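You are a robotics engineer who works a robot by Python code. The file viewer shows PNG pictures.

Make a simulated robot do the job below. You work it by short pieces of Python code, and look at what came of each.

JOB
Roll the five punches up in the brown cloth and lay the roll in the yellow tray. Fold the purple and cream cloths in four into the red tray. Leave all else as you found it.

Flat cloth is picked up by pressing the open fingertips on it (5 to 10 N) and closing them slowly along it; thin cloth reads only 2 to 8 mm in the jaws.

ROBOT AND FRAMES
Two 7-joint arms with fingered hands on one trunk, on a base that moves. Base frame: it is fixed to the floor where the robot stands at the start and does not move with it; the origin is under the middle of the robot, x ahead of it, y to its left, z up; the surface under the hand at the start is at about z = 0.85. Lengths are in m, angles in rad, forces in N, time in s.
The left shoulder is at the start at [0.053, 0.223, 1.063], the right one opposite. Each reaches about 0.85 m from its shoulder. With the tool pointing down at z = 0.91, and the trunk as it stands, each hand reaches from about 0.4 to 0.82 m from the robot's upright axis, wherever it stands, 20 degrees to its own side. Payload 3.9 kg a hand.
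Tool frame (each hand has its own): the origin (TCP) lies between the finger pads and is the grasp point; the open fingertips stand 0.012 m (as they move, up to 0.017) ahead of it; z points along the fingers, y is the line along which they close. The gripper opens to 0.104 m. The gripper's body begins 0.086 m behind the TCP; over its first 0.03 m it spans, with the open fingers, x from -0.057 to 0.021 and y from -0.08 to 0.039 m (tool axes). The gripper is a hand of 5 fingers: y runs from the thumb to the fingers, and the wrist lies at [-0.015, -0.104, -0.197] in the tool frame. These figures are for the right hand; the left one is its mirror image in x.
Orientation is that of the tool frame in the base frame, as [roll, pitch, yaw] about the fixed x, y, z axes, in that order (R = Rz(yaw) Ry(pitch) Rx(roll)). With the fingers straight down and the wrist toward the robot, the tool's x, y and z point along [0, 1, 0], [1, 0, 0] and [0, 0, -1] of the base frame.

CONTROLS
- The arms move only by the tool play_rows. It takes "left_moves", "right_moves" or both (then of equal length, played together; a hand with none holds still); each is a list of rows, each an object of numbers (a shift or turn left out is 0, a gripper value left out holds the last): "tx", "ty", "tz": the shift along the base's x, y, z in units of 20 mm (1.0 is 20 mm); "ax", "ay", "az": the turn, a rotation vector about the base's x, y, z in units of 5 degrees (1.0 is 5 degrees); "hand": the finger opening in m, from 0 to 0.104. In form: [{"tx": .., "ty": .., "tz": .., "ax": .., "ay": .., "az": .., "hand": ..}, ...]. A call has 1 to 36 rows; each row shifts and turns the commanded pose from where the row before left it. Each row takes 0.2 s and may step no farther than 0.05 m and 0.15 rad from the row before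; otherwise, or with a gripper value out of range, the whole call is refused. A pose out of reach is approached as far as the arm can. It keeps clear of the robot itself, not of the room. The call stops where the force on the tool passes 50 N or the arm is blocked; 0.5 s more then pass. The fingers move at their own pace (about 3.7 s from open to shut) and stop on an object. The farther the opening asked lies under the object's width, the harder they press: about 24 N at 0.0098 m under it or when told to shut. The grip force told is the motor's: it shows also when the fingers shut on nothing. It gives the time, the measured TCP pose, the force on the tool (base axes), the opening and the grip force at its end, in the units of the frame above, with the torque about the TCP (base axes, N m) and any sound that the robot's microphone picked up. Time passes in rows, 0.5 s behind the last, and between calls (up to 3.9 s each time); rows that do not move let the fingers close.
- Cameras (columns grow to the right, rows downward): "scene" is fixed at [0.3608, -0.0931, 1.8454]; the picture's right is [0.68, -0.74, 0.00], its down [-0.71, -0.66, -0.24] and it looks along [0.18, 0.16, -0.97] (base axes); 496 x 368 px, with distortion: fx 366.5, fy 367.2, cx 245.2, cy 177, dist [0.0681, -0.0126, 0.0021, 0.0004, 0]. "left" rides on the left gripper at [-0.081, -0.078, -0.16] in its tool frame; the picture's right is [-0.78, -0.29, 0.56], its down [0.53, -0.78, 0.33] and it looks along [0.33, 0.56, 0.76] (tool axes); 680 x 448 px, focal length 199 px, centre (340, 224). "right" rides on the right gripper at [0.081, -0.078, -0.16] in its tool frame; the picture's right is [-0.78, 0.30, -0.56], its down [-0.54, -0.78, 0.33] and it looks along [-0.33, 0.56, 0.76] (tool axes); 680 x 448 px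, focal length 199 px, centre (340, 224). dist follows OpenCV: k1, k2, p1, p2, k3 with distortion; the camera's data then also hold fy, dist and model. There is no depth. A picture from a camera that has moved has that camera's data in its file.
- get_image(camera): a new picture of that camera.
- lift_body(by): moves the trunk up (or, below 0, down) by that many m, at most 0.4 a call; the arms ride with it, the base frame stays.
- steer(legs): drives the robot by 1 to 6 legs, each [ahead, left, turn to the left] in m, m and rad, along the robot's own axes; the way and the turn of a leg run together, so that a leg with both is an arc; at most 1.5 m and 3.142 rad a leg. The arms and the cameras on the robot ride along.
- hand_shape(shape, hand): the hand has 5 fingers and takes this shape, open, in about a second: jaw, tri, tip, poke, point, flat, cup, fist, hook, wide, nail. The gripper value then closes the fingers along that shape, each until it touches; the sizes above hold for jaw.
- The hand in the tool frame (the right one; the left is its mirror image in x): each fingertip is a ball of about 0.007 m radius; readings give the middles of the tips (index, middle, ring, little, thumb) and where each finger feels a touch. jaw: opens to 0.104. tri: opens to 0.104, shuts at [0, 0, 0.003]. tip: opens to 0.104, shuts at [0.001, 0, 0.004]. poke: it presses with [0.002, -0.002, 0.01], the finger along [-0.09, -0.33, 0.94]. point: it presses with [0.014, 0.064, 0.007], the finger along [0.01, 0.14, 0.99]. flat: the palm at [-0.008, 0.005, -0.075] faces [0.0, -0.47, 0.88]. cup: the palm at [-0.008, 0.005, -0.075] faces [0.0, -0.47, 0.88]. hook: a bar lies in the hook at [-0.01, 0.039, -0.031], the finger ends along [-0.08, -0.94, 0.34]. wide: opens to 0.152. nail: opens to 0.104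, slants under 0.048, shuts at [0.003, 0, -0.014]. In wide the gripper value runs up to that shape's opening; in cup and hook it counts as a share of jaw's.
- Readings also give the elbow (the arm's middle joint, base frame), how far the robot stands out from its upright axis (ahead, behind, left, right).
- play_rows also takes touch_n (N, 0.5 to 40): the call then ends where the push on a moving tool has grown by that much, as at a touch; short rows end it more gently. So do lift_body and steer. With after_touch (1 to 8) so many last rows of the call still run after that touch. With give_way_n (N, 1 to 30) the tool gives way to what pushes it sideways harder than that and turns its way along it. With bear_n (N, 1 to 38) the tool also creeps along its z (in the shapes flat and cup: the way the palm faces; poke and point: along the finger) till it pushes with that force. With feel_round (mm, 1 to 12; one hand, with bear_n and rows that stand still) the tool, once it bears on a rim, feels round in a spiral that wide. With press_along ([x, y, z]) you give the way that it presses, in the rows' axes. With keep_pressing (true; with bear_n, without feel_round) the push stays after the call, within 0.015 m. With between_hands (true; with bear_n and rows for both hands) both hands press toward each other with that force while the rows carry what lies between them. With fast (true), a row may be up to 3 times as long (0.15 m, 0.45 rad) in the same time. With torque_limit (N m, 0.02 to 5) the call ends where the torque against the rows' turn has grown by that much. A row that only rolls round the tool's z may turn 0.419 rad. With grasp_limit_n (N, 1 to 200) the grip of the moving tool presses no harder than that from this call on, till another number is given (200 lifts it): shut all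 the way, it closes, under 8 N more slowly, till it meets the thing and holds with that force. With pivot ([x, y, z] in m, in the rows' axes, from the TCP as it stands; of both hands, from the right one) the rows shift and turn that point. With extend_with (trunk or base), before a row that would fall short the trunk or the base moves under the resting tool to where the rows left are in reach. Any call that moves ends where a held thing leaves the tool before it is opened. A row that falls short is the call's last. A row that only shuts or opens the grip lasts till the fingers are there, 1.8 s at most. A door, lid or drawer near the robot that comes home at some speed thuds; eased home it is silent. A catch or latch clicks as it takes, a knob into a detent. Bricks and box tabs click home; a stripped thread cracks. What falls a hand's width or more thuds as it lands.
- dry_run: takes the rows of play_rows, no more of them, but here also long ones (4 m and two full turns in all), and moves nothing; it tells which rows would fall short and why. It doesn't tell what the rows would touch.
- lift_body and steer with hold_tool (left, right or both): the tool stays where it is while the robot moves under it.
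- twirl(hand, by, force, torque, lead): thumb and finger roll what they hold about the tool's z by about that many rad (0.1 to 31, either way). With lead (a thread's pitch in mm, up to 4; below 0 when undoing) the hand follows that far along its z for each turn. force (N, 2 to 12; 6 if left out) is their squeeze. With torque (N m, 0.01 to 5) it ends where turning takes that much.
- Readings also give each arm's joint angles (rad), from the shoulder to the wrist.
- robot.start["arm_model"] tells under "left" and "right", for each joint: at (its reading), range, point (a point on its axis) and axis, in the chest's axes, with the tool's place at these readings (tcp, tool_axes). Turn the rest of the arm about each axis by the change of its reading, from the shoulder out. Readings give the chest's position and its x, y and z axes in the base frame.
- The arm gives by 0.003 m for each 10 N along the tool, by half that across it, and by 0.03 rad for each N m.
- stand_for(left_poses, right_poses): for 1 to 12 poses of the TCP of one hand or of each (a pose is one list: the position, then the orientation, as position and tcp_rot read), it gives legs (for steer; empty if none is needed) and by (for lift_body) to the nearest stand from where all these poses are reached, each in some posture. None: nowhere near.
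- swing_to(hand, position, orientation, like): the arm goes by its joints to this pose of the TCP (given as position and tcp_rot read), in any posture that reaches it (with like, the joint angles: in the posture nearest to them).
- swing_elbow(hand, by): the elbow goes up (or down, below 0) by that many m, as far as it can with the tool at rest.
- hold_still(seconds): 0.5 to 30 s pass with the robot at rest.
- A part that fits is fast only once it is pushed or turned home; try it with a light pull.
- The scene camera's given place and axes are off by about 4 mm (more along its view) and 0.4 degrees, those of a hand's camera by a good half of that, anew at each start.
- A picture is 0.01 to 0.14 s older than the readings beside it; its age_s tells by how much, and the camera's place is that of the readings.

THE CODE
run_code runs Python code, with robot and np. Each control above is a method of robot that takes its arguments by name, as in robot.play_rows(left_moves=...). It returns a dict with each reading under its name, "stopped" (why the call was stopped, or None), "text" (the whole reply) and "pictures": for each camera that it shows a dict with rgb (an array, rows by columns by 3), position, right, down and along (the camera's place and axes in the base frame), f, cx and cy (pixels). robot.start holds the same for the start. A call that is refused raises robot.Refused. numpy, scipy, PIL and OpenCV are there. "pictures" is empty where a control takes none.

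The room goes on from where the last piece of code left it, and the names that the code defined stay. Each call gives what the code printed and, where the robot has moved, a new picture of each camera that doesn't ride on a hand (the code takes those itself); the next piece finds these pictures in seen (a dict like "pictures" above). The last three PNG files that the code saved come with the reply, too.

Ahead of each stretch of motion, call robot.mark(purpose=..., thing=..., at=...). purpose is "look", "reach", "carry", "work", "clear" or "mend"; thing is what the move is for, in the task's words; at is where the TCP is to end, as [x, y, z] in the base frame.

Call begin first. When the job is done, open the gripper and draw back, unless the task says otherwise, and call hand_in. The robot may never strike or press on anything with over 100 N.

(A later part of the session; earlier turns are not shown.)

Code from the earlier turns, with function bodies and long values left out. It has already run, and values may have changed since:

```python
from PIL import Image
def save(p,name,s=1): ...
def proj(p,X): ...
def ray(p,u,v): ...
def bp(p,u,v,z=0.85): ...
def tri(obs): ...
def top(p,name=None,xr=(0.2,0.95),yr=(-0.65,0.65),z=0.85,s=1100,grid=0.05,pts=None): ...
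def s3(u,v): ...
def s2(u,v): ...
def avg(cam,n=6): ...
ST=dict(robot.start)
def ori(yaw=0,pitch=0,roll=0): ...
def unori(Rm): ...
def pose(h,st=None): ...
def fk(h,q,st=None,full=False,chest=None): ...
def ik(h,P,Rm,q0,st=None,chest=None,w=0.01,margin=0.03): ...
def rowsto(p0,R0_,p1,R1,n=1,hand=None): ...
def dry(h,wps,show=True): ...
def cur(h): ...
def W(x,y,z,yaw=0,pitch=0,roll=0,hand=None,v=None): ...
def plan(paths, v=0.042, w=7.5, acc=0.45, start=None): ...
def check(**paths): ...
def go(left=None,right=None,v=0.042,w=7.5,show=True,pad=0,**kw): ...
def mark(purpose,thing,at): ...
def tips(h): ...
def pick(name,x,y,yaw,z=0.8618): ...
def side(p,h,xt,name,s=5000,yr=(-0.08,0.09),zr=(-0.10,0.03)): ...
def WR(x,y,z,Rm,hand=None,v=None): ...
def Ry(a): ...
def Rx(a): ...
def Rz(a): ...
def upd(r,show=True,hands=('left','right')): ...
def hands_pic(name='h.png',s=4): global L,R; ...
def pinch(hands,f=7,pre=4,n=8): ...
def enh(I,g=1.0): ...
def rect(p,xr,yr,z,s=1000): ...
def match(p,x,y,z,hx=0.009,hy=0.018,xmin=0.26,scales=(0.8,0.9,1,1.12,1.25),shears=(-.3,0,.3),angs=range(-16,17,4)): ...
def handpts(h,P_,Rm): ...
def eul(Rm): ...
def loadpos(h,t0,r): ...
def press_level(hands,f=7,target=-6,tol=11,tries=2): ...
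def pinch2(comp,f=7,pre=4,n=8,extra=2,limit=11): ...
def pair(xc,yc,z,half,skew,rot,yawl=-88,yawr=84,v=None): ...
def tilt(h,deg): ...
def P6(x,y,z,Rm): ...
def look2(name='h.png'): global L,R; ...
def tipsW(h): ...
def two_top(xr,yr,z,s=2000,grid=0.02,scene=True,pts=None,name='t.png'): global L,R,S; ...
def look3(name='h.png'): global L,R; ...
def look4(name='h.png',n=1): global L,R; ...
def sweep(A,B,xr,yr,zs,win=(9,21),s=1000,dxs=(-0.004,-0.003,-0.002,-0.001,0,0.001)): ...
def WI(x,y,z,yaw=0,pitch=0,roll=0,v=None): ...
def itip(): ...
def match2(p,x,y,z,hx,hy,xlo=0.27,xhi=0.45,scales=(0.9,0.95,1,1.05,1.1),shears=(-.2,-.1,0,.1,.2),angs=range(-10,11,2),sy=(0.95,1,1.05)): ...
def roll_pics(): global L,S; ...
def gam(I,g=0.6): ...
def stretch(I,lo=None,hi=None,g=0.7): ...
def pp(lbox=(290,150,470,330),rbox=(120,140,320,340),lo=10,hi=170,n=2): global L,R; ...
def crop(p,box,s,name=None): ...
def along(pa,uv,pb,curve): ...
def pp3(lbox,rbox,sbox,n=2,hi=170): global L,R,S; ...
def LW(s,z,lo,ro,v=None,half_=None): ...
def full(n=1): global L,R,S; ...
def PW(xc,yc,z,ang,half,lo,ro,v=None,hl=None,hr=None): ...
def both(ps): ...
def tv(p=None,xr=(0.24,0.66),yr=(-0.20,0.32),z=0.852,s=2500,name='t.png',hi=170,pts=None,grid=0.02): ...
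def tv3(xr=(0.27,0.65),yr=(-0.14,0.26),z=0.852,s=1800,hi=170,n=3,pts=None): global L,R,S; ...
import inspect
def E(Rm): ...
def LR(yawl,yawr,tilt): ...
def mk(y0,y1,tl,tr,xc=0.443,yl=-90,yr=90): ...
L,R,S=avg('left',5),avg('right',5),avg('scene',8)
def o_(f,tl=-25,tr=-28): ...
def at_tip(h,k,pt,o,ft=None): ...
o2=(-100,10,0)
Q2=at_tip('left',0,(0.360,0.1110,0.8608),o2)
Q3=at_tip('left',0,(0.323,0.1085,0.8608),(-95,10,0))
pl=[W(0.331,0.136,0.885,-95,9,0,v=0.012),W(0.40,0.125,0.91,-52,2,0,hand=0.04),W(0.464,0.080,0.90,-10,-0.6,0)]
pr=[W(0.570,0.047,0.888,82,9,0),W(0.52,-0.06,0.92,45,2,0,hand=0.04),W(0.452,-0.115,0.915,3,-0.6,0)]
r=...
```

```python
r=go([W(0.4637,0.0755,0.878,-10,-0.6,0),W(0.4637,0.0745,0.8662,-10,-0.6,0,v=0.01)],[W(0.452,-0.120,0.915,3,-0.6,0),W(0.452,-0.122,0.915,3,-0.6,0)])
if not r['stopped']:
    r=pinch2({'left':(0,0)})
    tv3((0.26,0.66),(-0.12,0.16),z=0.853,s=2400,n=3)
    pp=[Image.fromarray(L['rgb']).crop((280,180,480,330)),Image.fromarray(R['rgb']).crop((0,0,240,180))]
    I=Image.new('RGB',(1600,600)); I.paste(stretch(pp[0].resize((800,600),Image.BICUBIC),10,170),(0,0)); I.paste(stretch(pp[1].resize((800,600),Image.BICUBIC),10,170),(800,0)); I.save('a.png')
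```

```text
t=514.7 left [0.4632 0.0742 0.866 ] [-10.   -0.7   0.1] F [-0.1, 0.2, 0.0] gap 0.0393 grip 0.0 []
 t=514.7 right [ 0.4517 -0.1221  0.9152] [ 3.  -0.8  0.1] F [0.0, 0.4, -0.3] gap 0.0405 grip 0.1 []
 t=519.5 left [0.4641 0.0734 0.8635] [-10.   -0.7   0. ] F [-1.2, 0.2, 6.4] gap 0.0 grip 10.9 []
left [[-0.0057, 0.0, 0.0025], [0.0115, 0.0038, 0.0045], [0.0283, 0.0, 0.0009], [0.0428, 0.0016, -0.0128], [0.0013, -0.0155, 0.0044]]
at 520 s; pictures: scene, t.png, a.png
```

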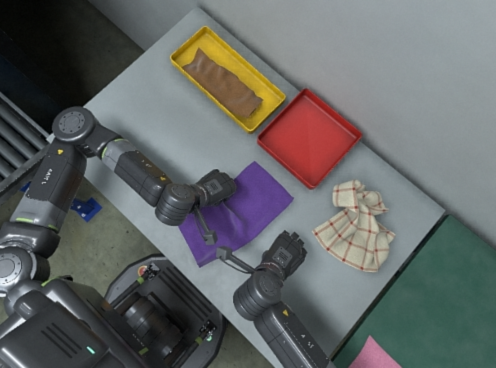

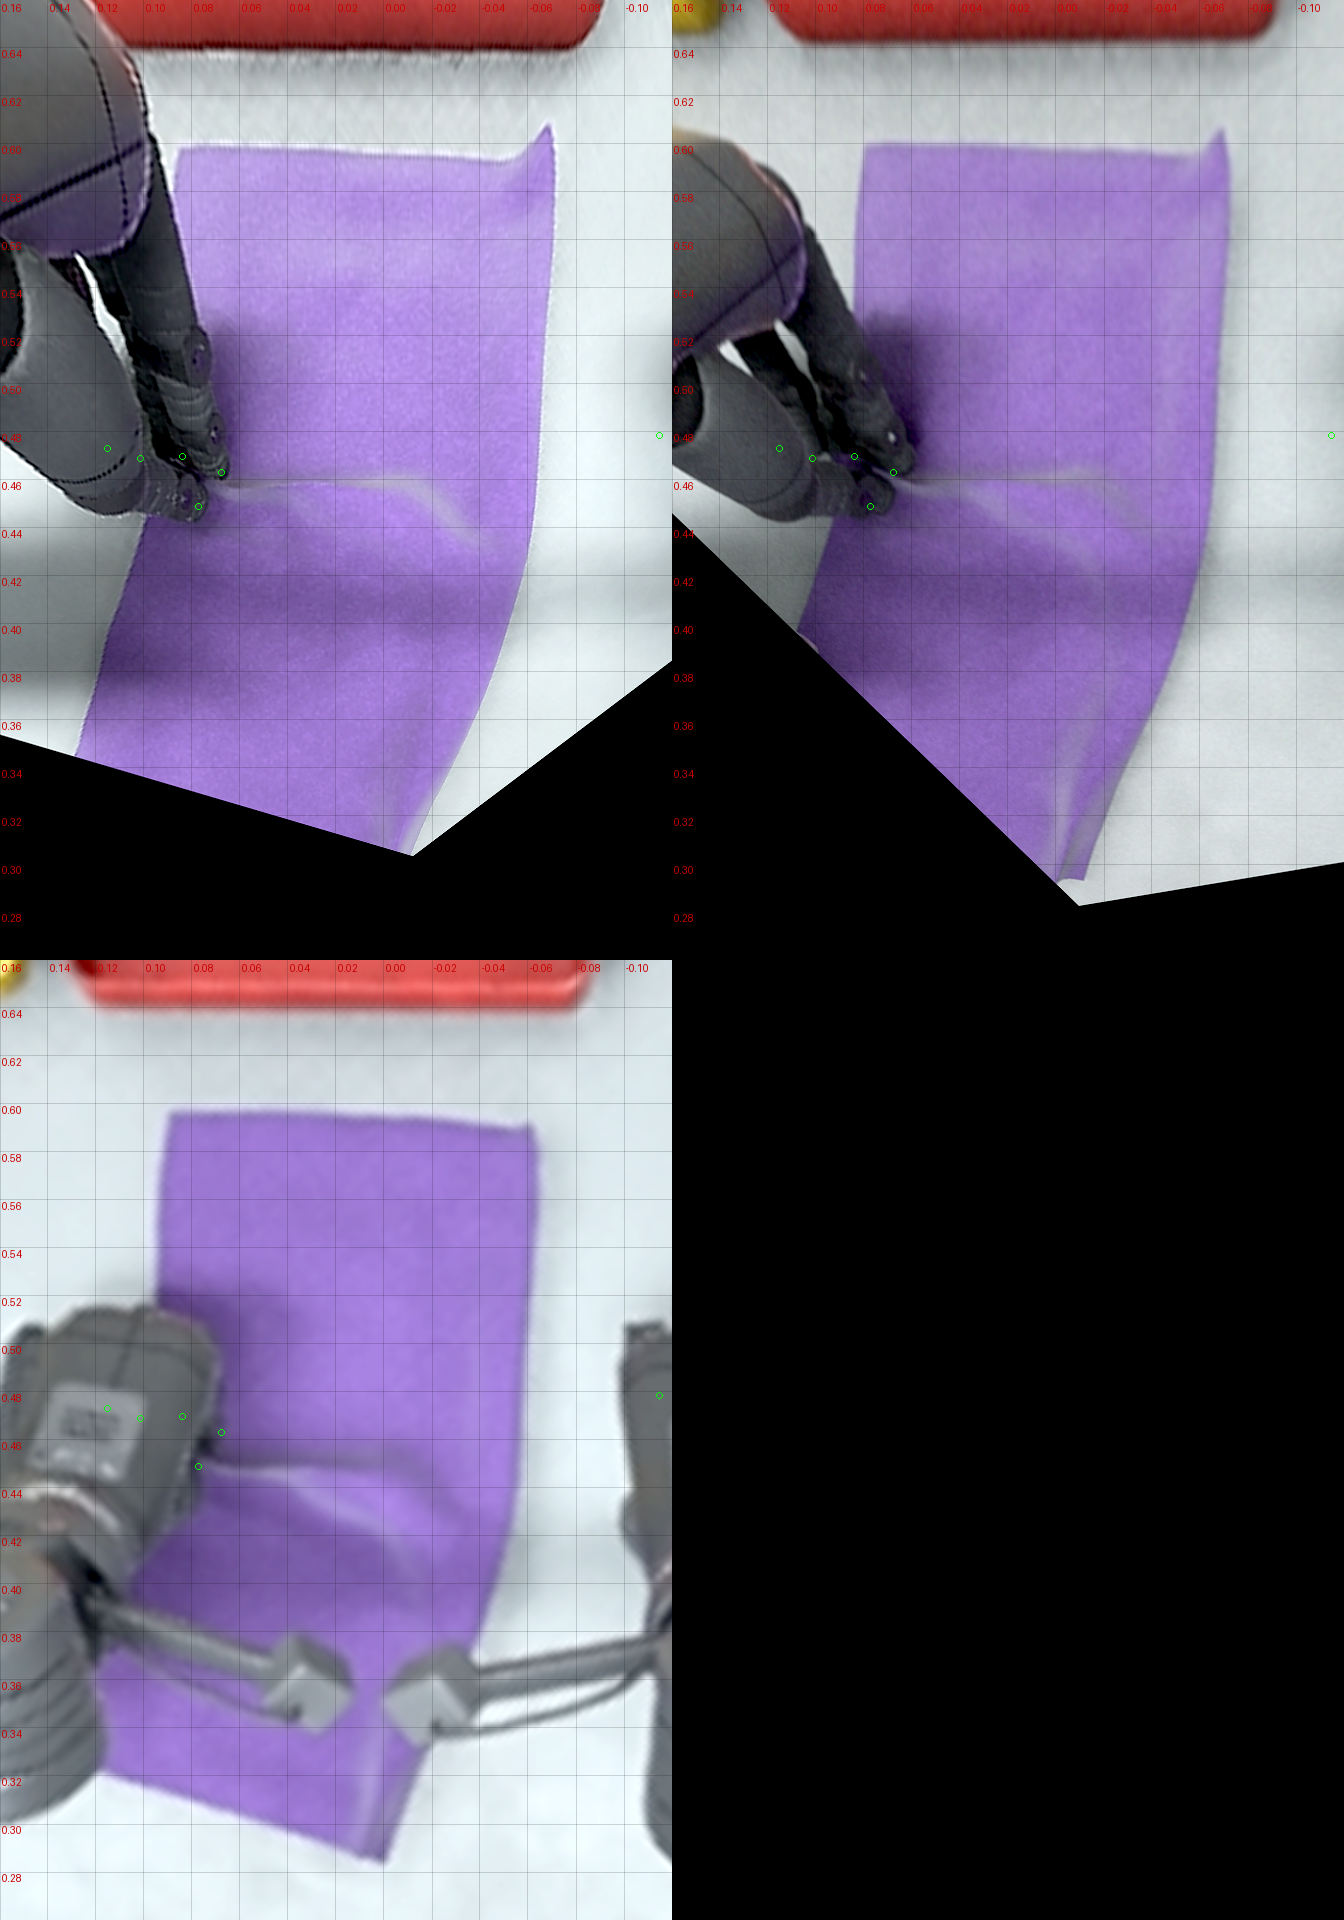

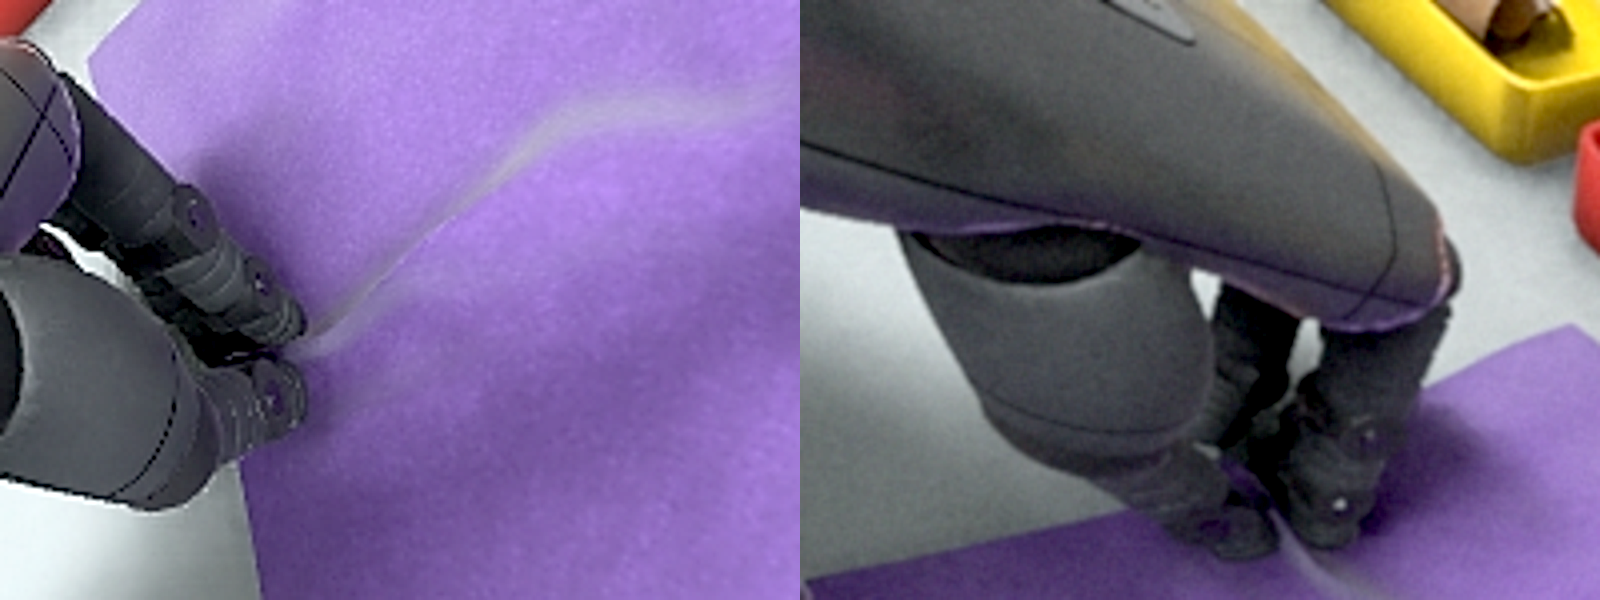

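```python
pl=[W(0.463,0.0735,0.873,-10,-8,0,v=0.012),W(0.460,0.074,0.879,-13,-32,0),W(0.460,0.074,0.879,-13,-32,0),W(0.460,0.074,0.879,-13,-32,0)]
pr=[W(0.452,-0.122,0.915,3,-0.6,0),W(0.448,-0.108,0.912,0,-0.6,0),W(0.440,-0.048,0.895,-8,-0.6,0,v=0.03),W(0.439,-0.044,0.882,-9,-0.6,0)]
if check(left=pl,right=pr):
    mark('reach','purple cloth',[0.439,-0.044,0.882])
    r=go(pl,pr)
    tv3((0.26,0.66),(-0.12,0.16),z=0.853,s=2400,n=3)
```

```text
9 rows: every row is in reach
 t=522.4 left [0.4594 0.0753 0.8754] [-13.  -32.1  -0.1] F [-0.3, 0.1, -0.2] gap 0.0 grip 11.0 []
 t=522.4 right [ 0.4398 -0.0442  0.8822] [-8.6 -0.4  0.1] F [0.0, 0.3, -0.3] gap 0.0405 grip 0.0 []
at 522 s; pictures: scene, t.png
```

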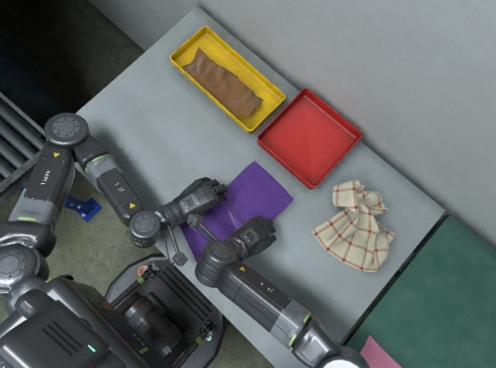

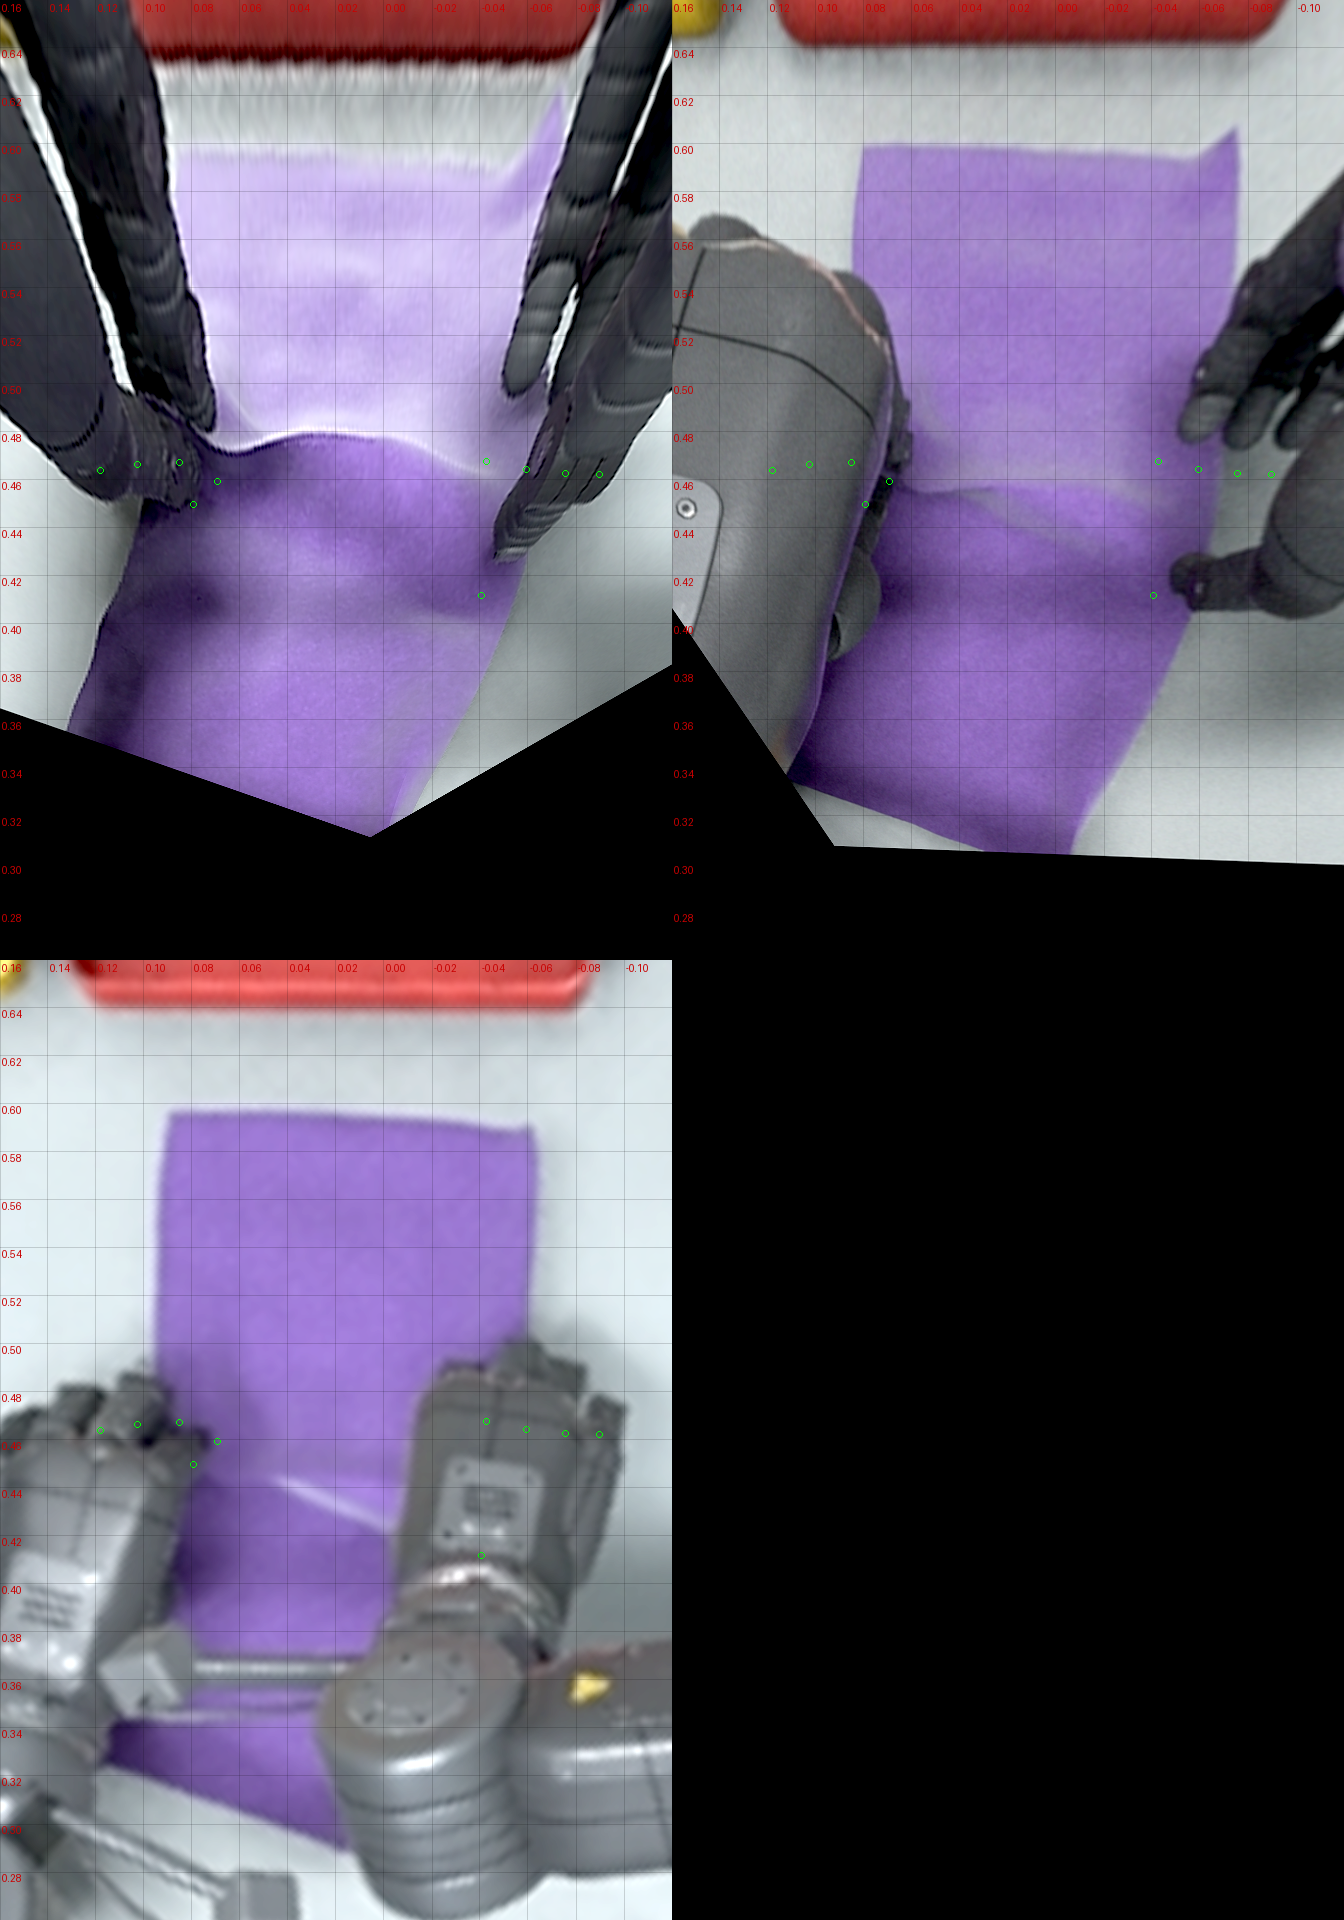

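```python
pr=[W(0.4385,-0.0435,0.8665,-9,-0.6,0,v=0.008)]
if check(right=pr):
    r=go(None,pr)
    if not r['stopped']:
        r=pinch2({'right':(0,0)})
        print(ST['left_wrist_force'])
        tv3((0.26,0.66),(-0.12,0.16),z=0.853,s=2400,n=2)
        gam(Image.fromarray(L['rgb']).resize((1360,896),Image.BICUBIC)).save('l.png')
```

```text
3 rows: every row is in reach
 t=523.5 right [ 0.4382 -0.0436  0.8659] [-9.1 -0.4  0. ] F [0.5, 0.1, 0.1] gap 0.0405 grip 0.1 []
 t=528.1 right [ 0.4383 -0.043   0.8635] [-9.1 -0.4  0.2] F [-0.5, 0.5, 6.9] gap 0.0 grip 10.7 []
right [[0.006, 0.0028, 0.0044], [-0.0108, 0.0048, 0.0042], [-0.0282, -0.0005, -0.0006], [-0.0417, 0.0021, -0.0119], [0.0005, -0.0126, 0.0031]]
[-0.3, 0.0, -0.2]
at 528 s; pictures: scene, t.png, l.png
```

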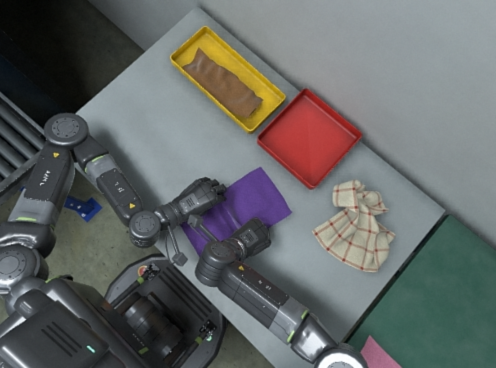

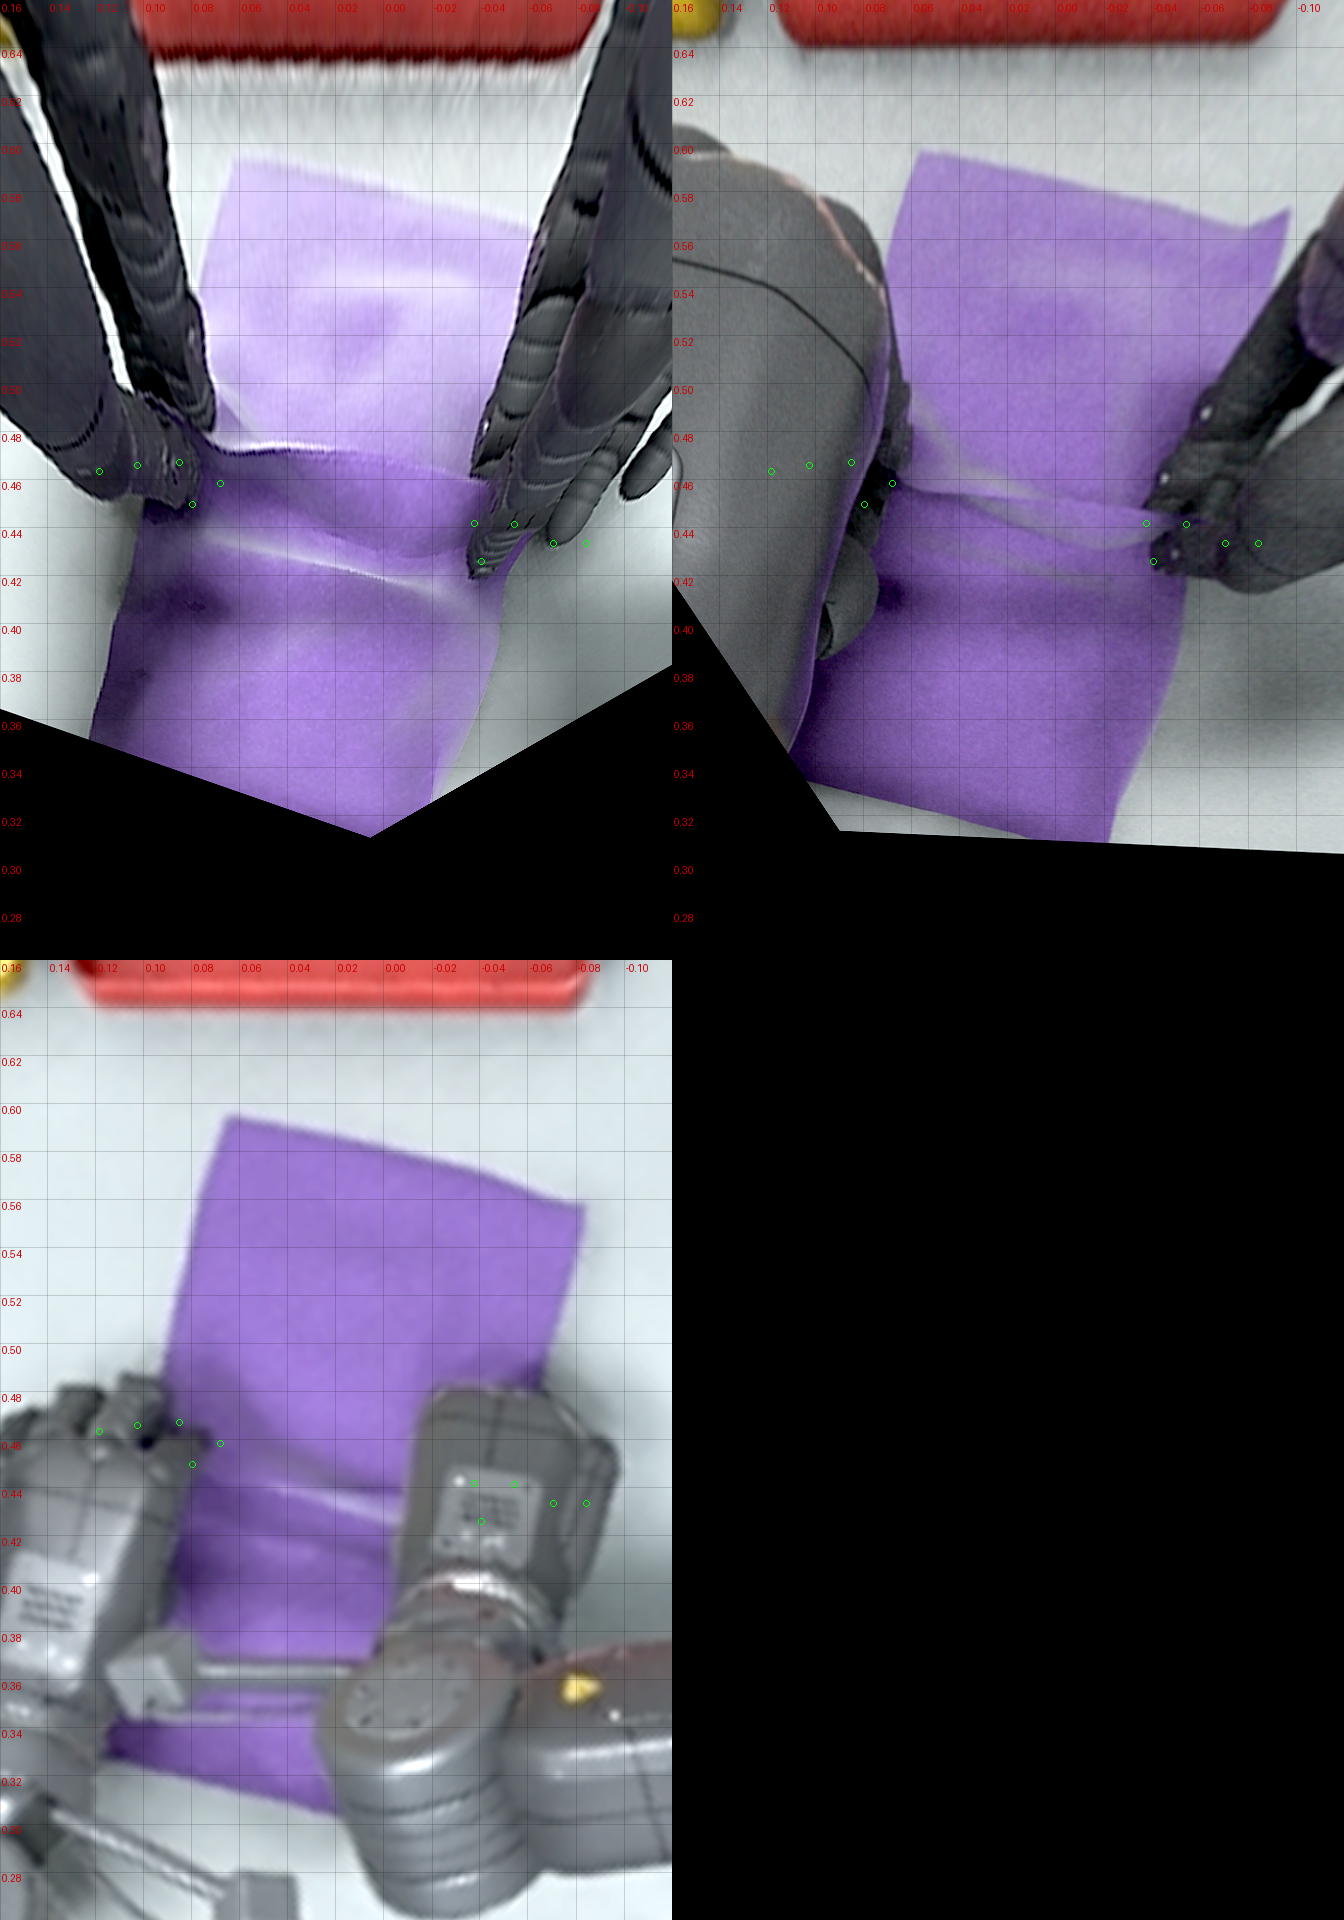

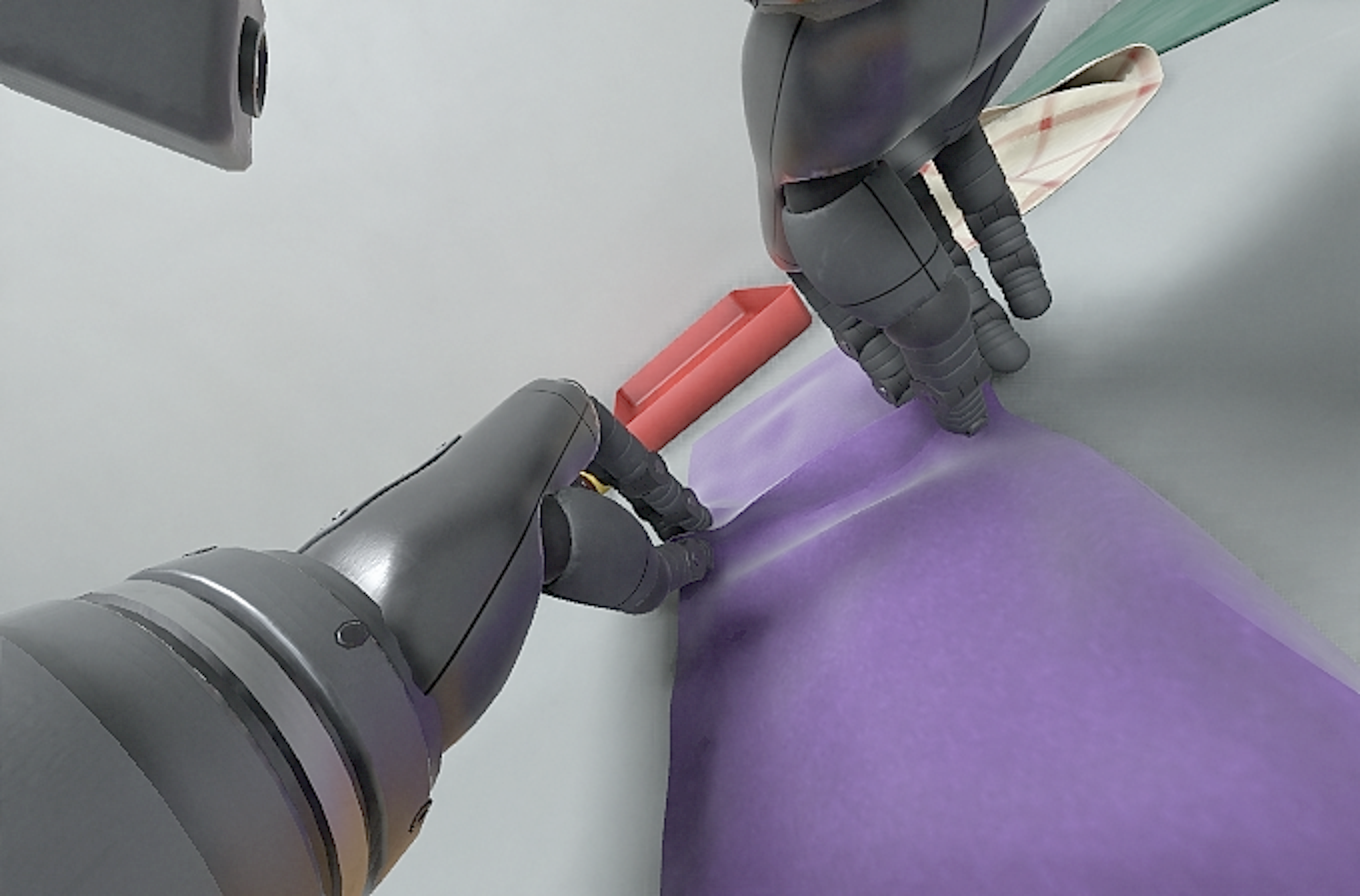

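```python
pl=[W(0.459,0.0750,0.890,-20,-32,0,v=0.012),W(0.459,0.0745,0.945,-30,-31,0,v=0.022),W(0.475,0.074,1.03,-26,-30,0,v=0.022),W(0.56,0.074,1.06,-21,-33,0,v=0.025),W(0.77,0.074,1.055,-18,-42,0,v=0.028)]
pr=[W(0.438,-0.0420,0.890,-2,-2,0),W(0.439,-0.0415,0.945,12,-10,0),W(0.461,-0.0425,1.03,16,-26,0),W(0.555,-0.0435,1.06,19,-33,0),W(0.77,-0.0435,1.055,18,-42,0)]
layl=[W(0.824,0.074,1.03,-17,-46,0),W(0.818,0.074,0.998,-17,-46,0),W(0.775,0.074,0.968,-18,-40,0),W(0.695,0.074,0.893,-20,-26,0)]
layr=[W(0.824,-0.0435,1.03,17,-46,0),W(0.818,-0.0435,0.998,17,-46,0),W(0.775,-0.0435,0.968,18,-40,0),W(0.695,-0.0435,0.893,20,-26,0)]
ok=check(left=pl,right=pr); check(left=pl+layl,right=pr+layr)
```

```text
22 rows: every row is in reach
29 rows: every row is in reach
at 528 s; pictures: scene
```

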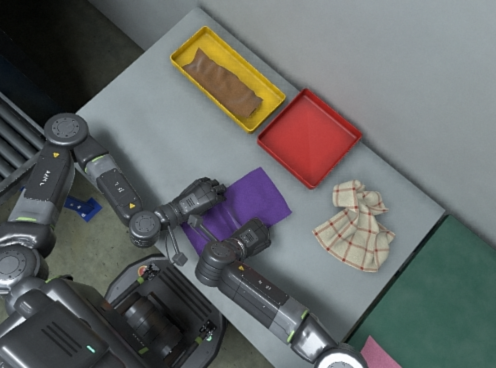

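```python
mark('work','purple cloth',[0.475,0.074,1.03])
r=go(pl[:3],pr[:3])
full(2)
```

```text
t=530.6 left [0.4755 0.0737 1.0299] [-26.  -30.   -0.2] F [-0.4, -0.2, -0.4] gap 0.0 grip 10.8 []
 t=530.6 right [ 0.4614 -0.043   1.0272] [ 15.7 -26.1  -0.2] F [0.1, 0.6, -0.6] gap 0.0 grip 11.2 []
at 532 s; pictures: scene, r.png, l.png, s.png
```

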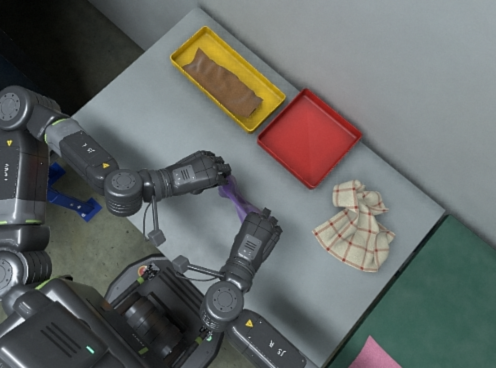

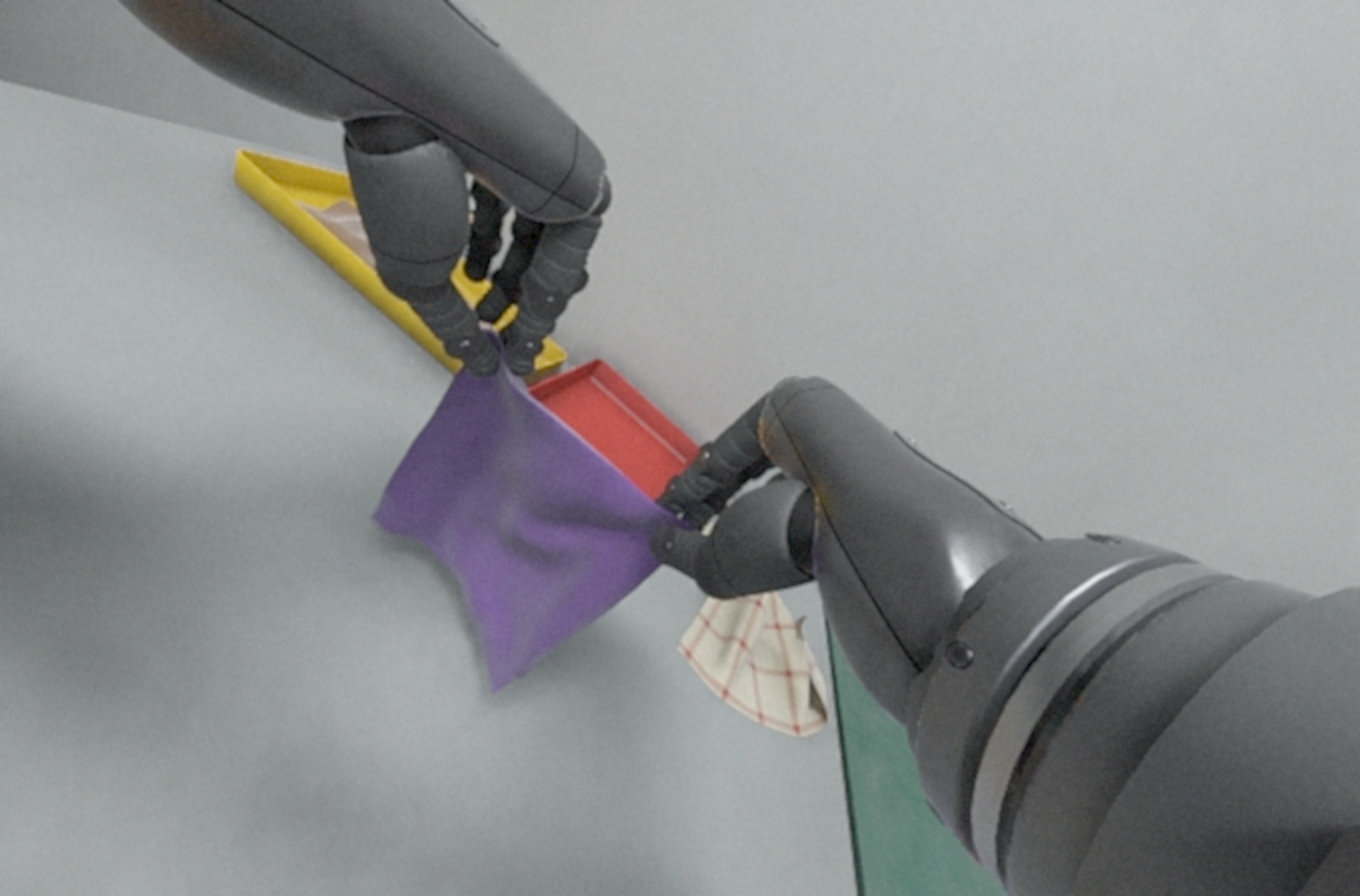

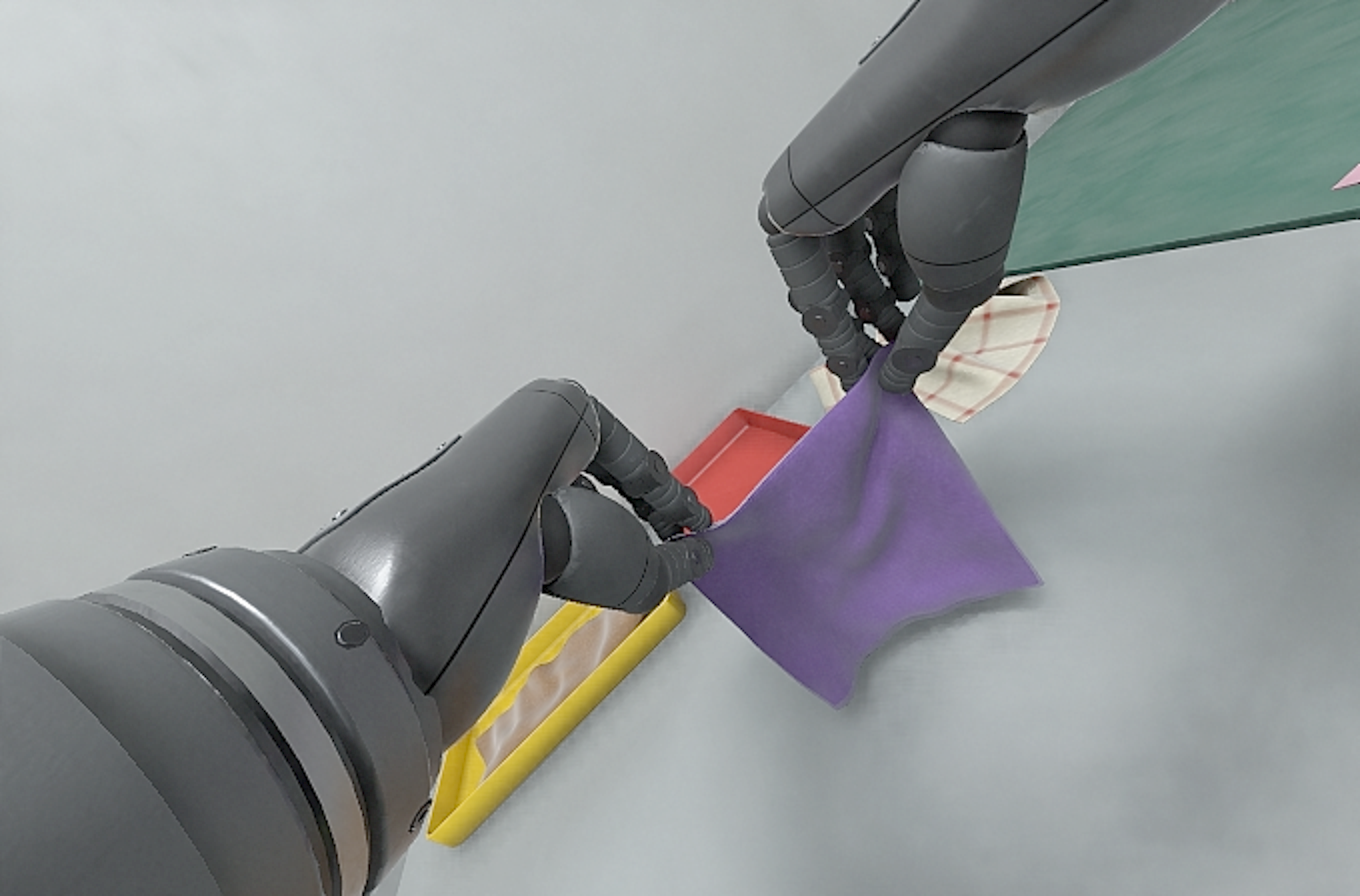

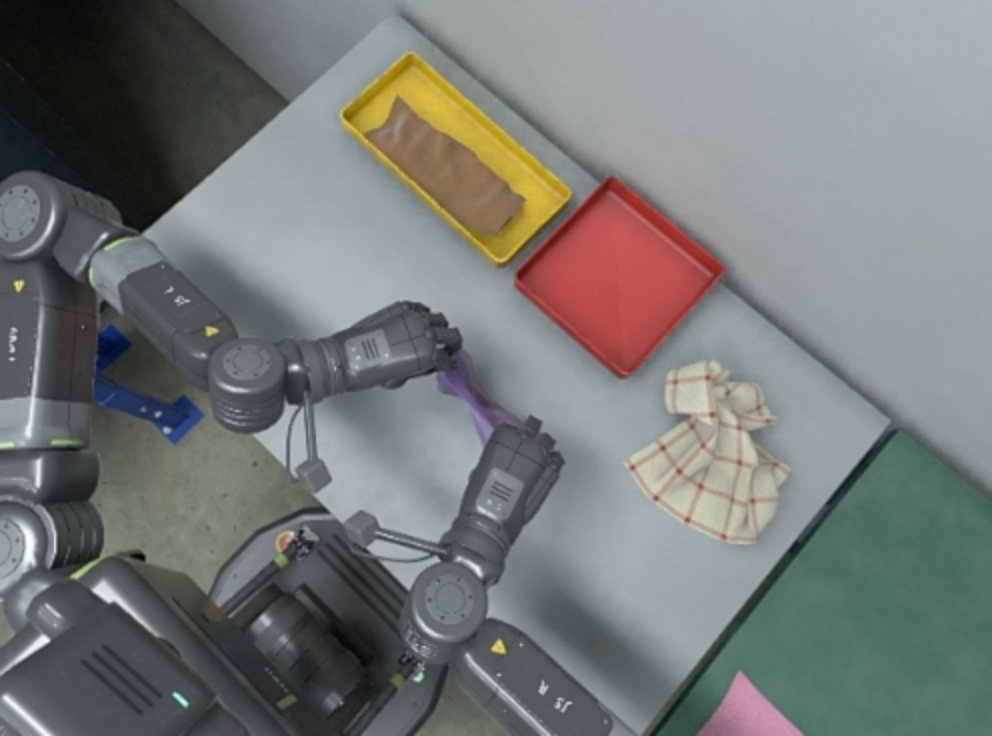

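```python
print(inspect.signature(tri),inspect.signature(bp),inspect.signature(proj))
def T2(a,b): return tri([(L,(a[0]/2,a[1]/2)),(R,(b[0]/2,b[1]/2))])
try:
    print(T2((838,708),(373,517)),T2((1043,584),(493,692)))
except Exception as e: print('err',e)
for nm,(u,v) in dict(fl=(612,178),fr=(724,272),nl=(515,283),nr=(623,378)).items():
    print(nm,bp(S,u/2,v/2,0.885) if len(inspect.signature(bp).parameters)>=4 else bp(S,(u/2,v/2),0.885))
```

```text
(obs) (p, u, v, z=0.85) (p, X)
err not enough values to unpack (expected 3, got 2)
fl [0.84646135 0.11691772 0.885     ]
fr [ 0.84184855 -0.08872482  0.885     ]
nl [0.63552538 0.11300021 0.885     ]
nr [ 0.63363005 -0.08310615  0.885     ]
at 532 s; pictures: none, as the robot has not moved
```

```python
def T2(a,b): return tri([(L,a[0]/2,a[1]/2),(R,b[0]/2,b[1]/2)])
print(T2((838,708),(373,517)),T2((1043,584),(493,692)))
print('L far right rim',bp(L,738/2,408/2,0.885),'floor',bp(L,747/2,427/2,0.854))
print('R far left rim',bp(R,597/2,360/2,0.885),'floor',bp(R,594/2,377/2,0.854))
# wall/table line
print('wall',bp(R,100/2,103/2,0.8493),bp(R,220/2,132/2,0.8493),bp(S,400/2,17/2,0.8493),bp(S,888/2,422/2,0.8493),bp(S,800/2,342/2,0.8493))
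tv(avg('scene',8),(0.60,0.90),(-0.14,0.18),z=0.885,s=3000,hi=200)
```

```text
(array([0.4708093 , 0.08944766, 0.86474692]), [array([-2. , -2.6]), array([-2.5,  1.7])]) (array([ 0.43018403, -0.04039291,  0.87159804]), [array([-2.9, -2. ]), array([-2. ,  2.3])])
L far right rim [ 0.84555023 -0.08722989  0.885     ] floor [ 0.84065065 -0.07832381  0.854     ]
R far left rim [0.84924867 0.11501288 0.885     ] floor [0.86281094 0.10643778 0.854     ]
wall [0.62319737 0.54990694 0.8493    ] [0.71011545 0.5528445  0.8493    ] [0.84821652 0.54631664 0.8493    ] [ 0.83712529 -0.38084605  0.8493    ] [ 0.84867075 -0.2293976   0.8493    ]
at 532 s; pictures: t.png
```

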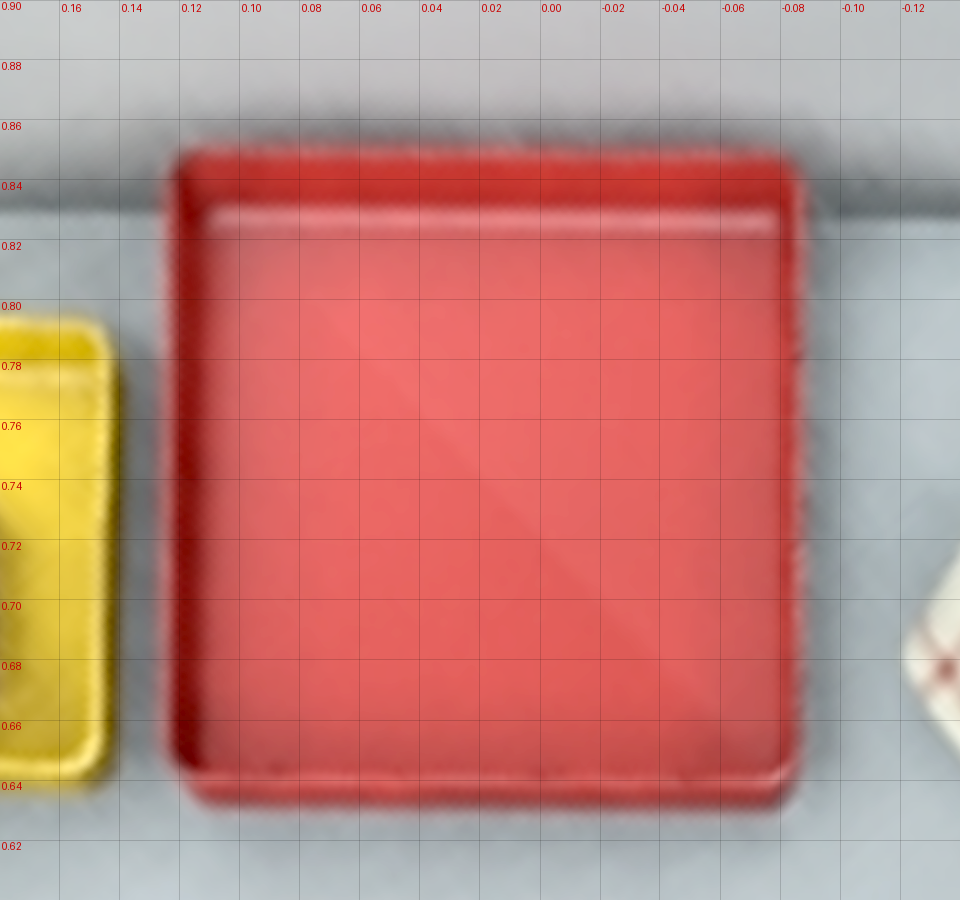

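```python
pl=[W(0.54,0.0735,1.06,-22,-33,0,v=0.028),W(0.76,0.073,1.06,-18,-42,0,v=0.03),W(0.820,0.073,1.03,-16,-46,0,v=0.016)]
pr=[W(0.533,-0.0440,1.06,18,-32,0),W(0.76,-0.045,1.06,18,-42,0),W(0.820,-0.045,1.03,16,-46,0)]
if check(left=pl,right=pr):
    mark('carry','purple cloth',[0.692,0.073,0.893])
    r=go(pl,pr)
    full(2)
```

```text
16 rows: every row is in reach
 t=536.0 left [0.82   0.0722 1.0302] [-16.2 -46.    0.5] F [-0.2, 0.0, 0.0] gap 0.0 grip 10.9 []
 t=536.0 right [ 0.8204 -0.0457  1.0292] [ 16.4 -46.1   0. ] F [0.3, 0.6, -0.3] gap 0.0 grip 10.9 []
at 537 s; pictures: scene, r.png, l.png, s.png
```

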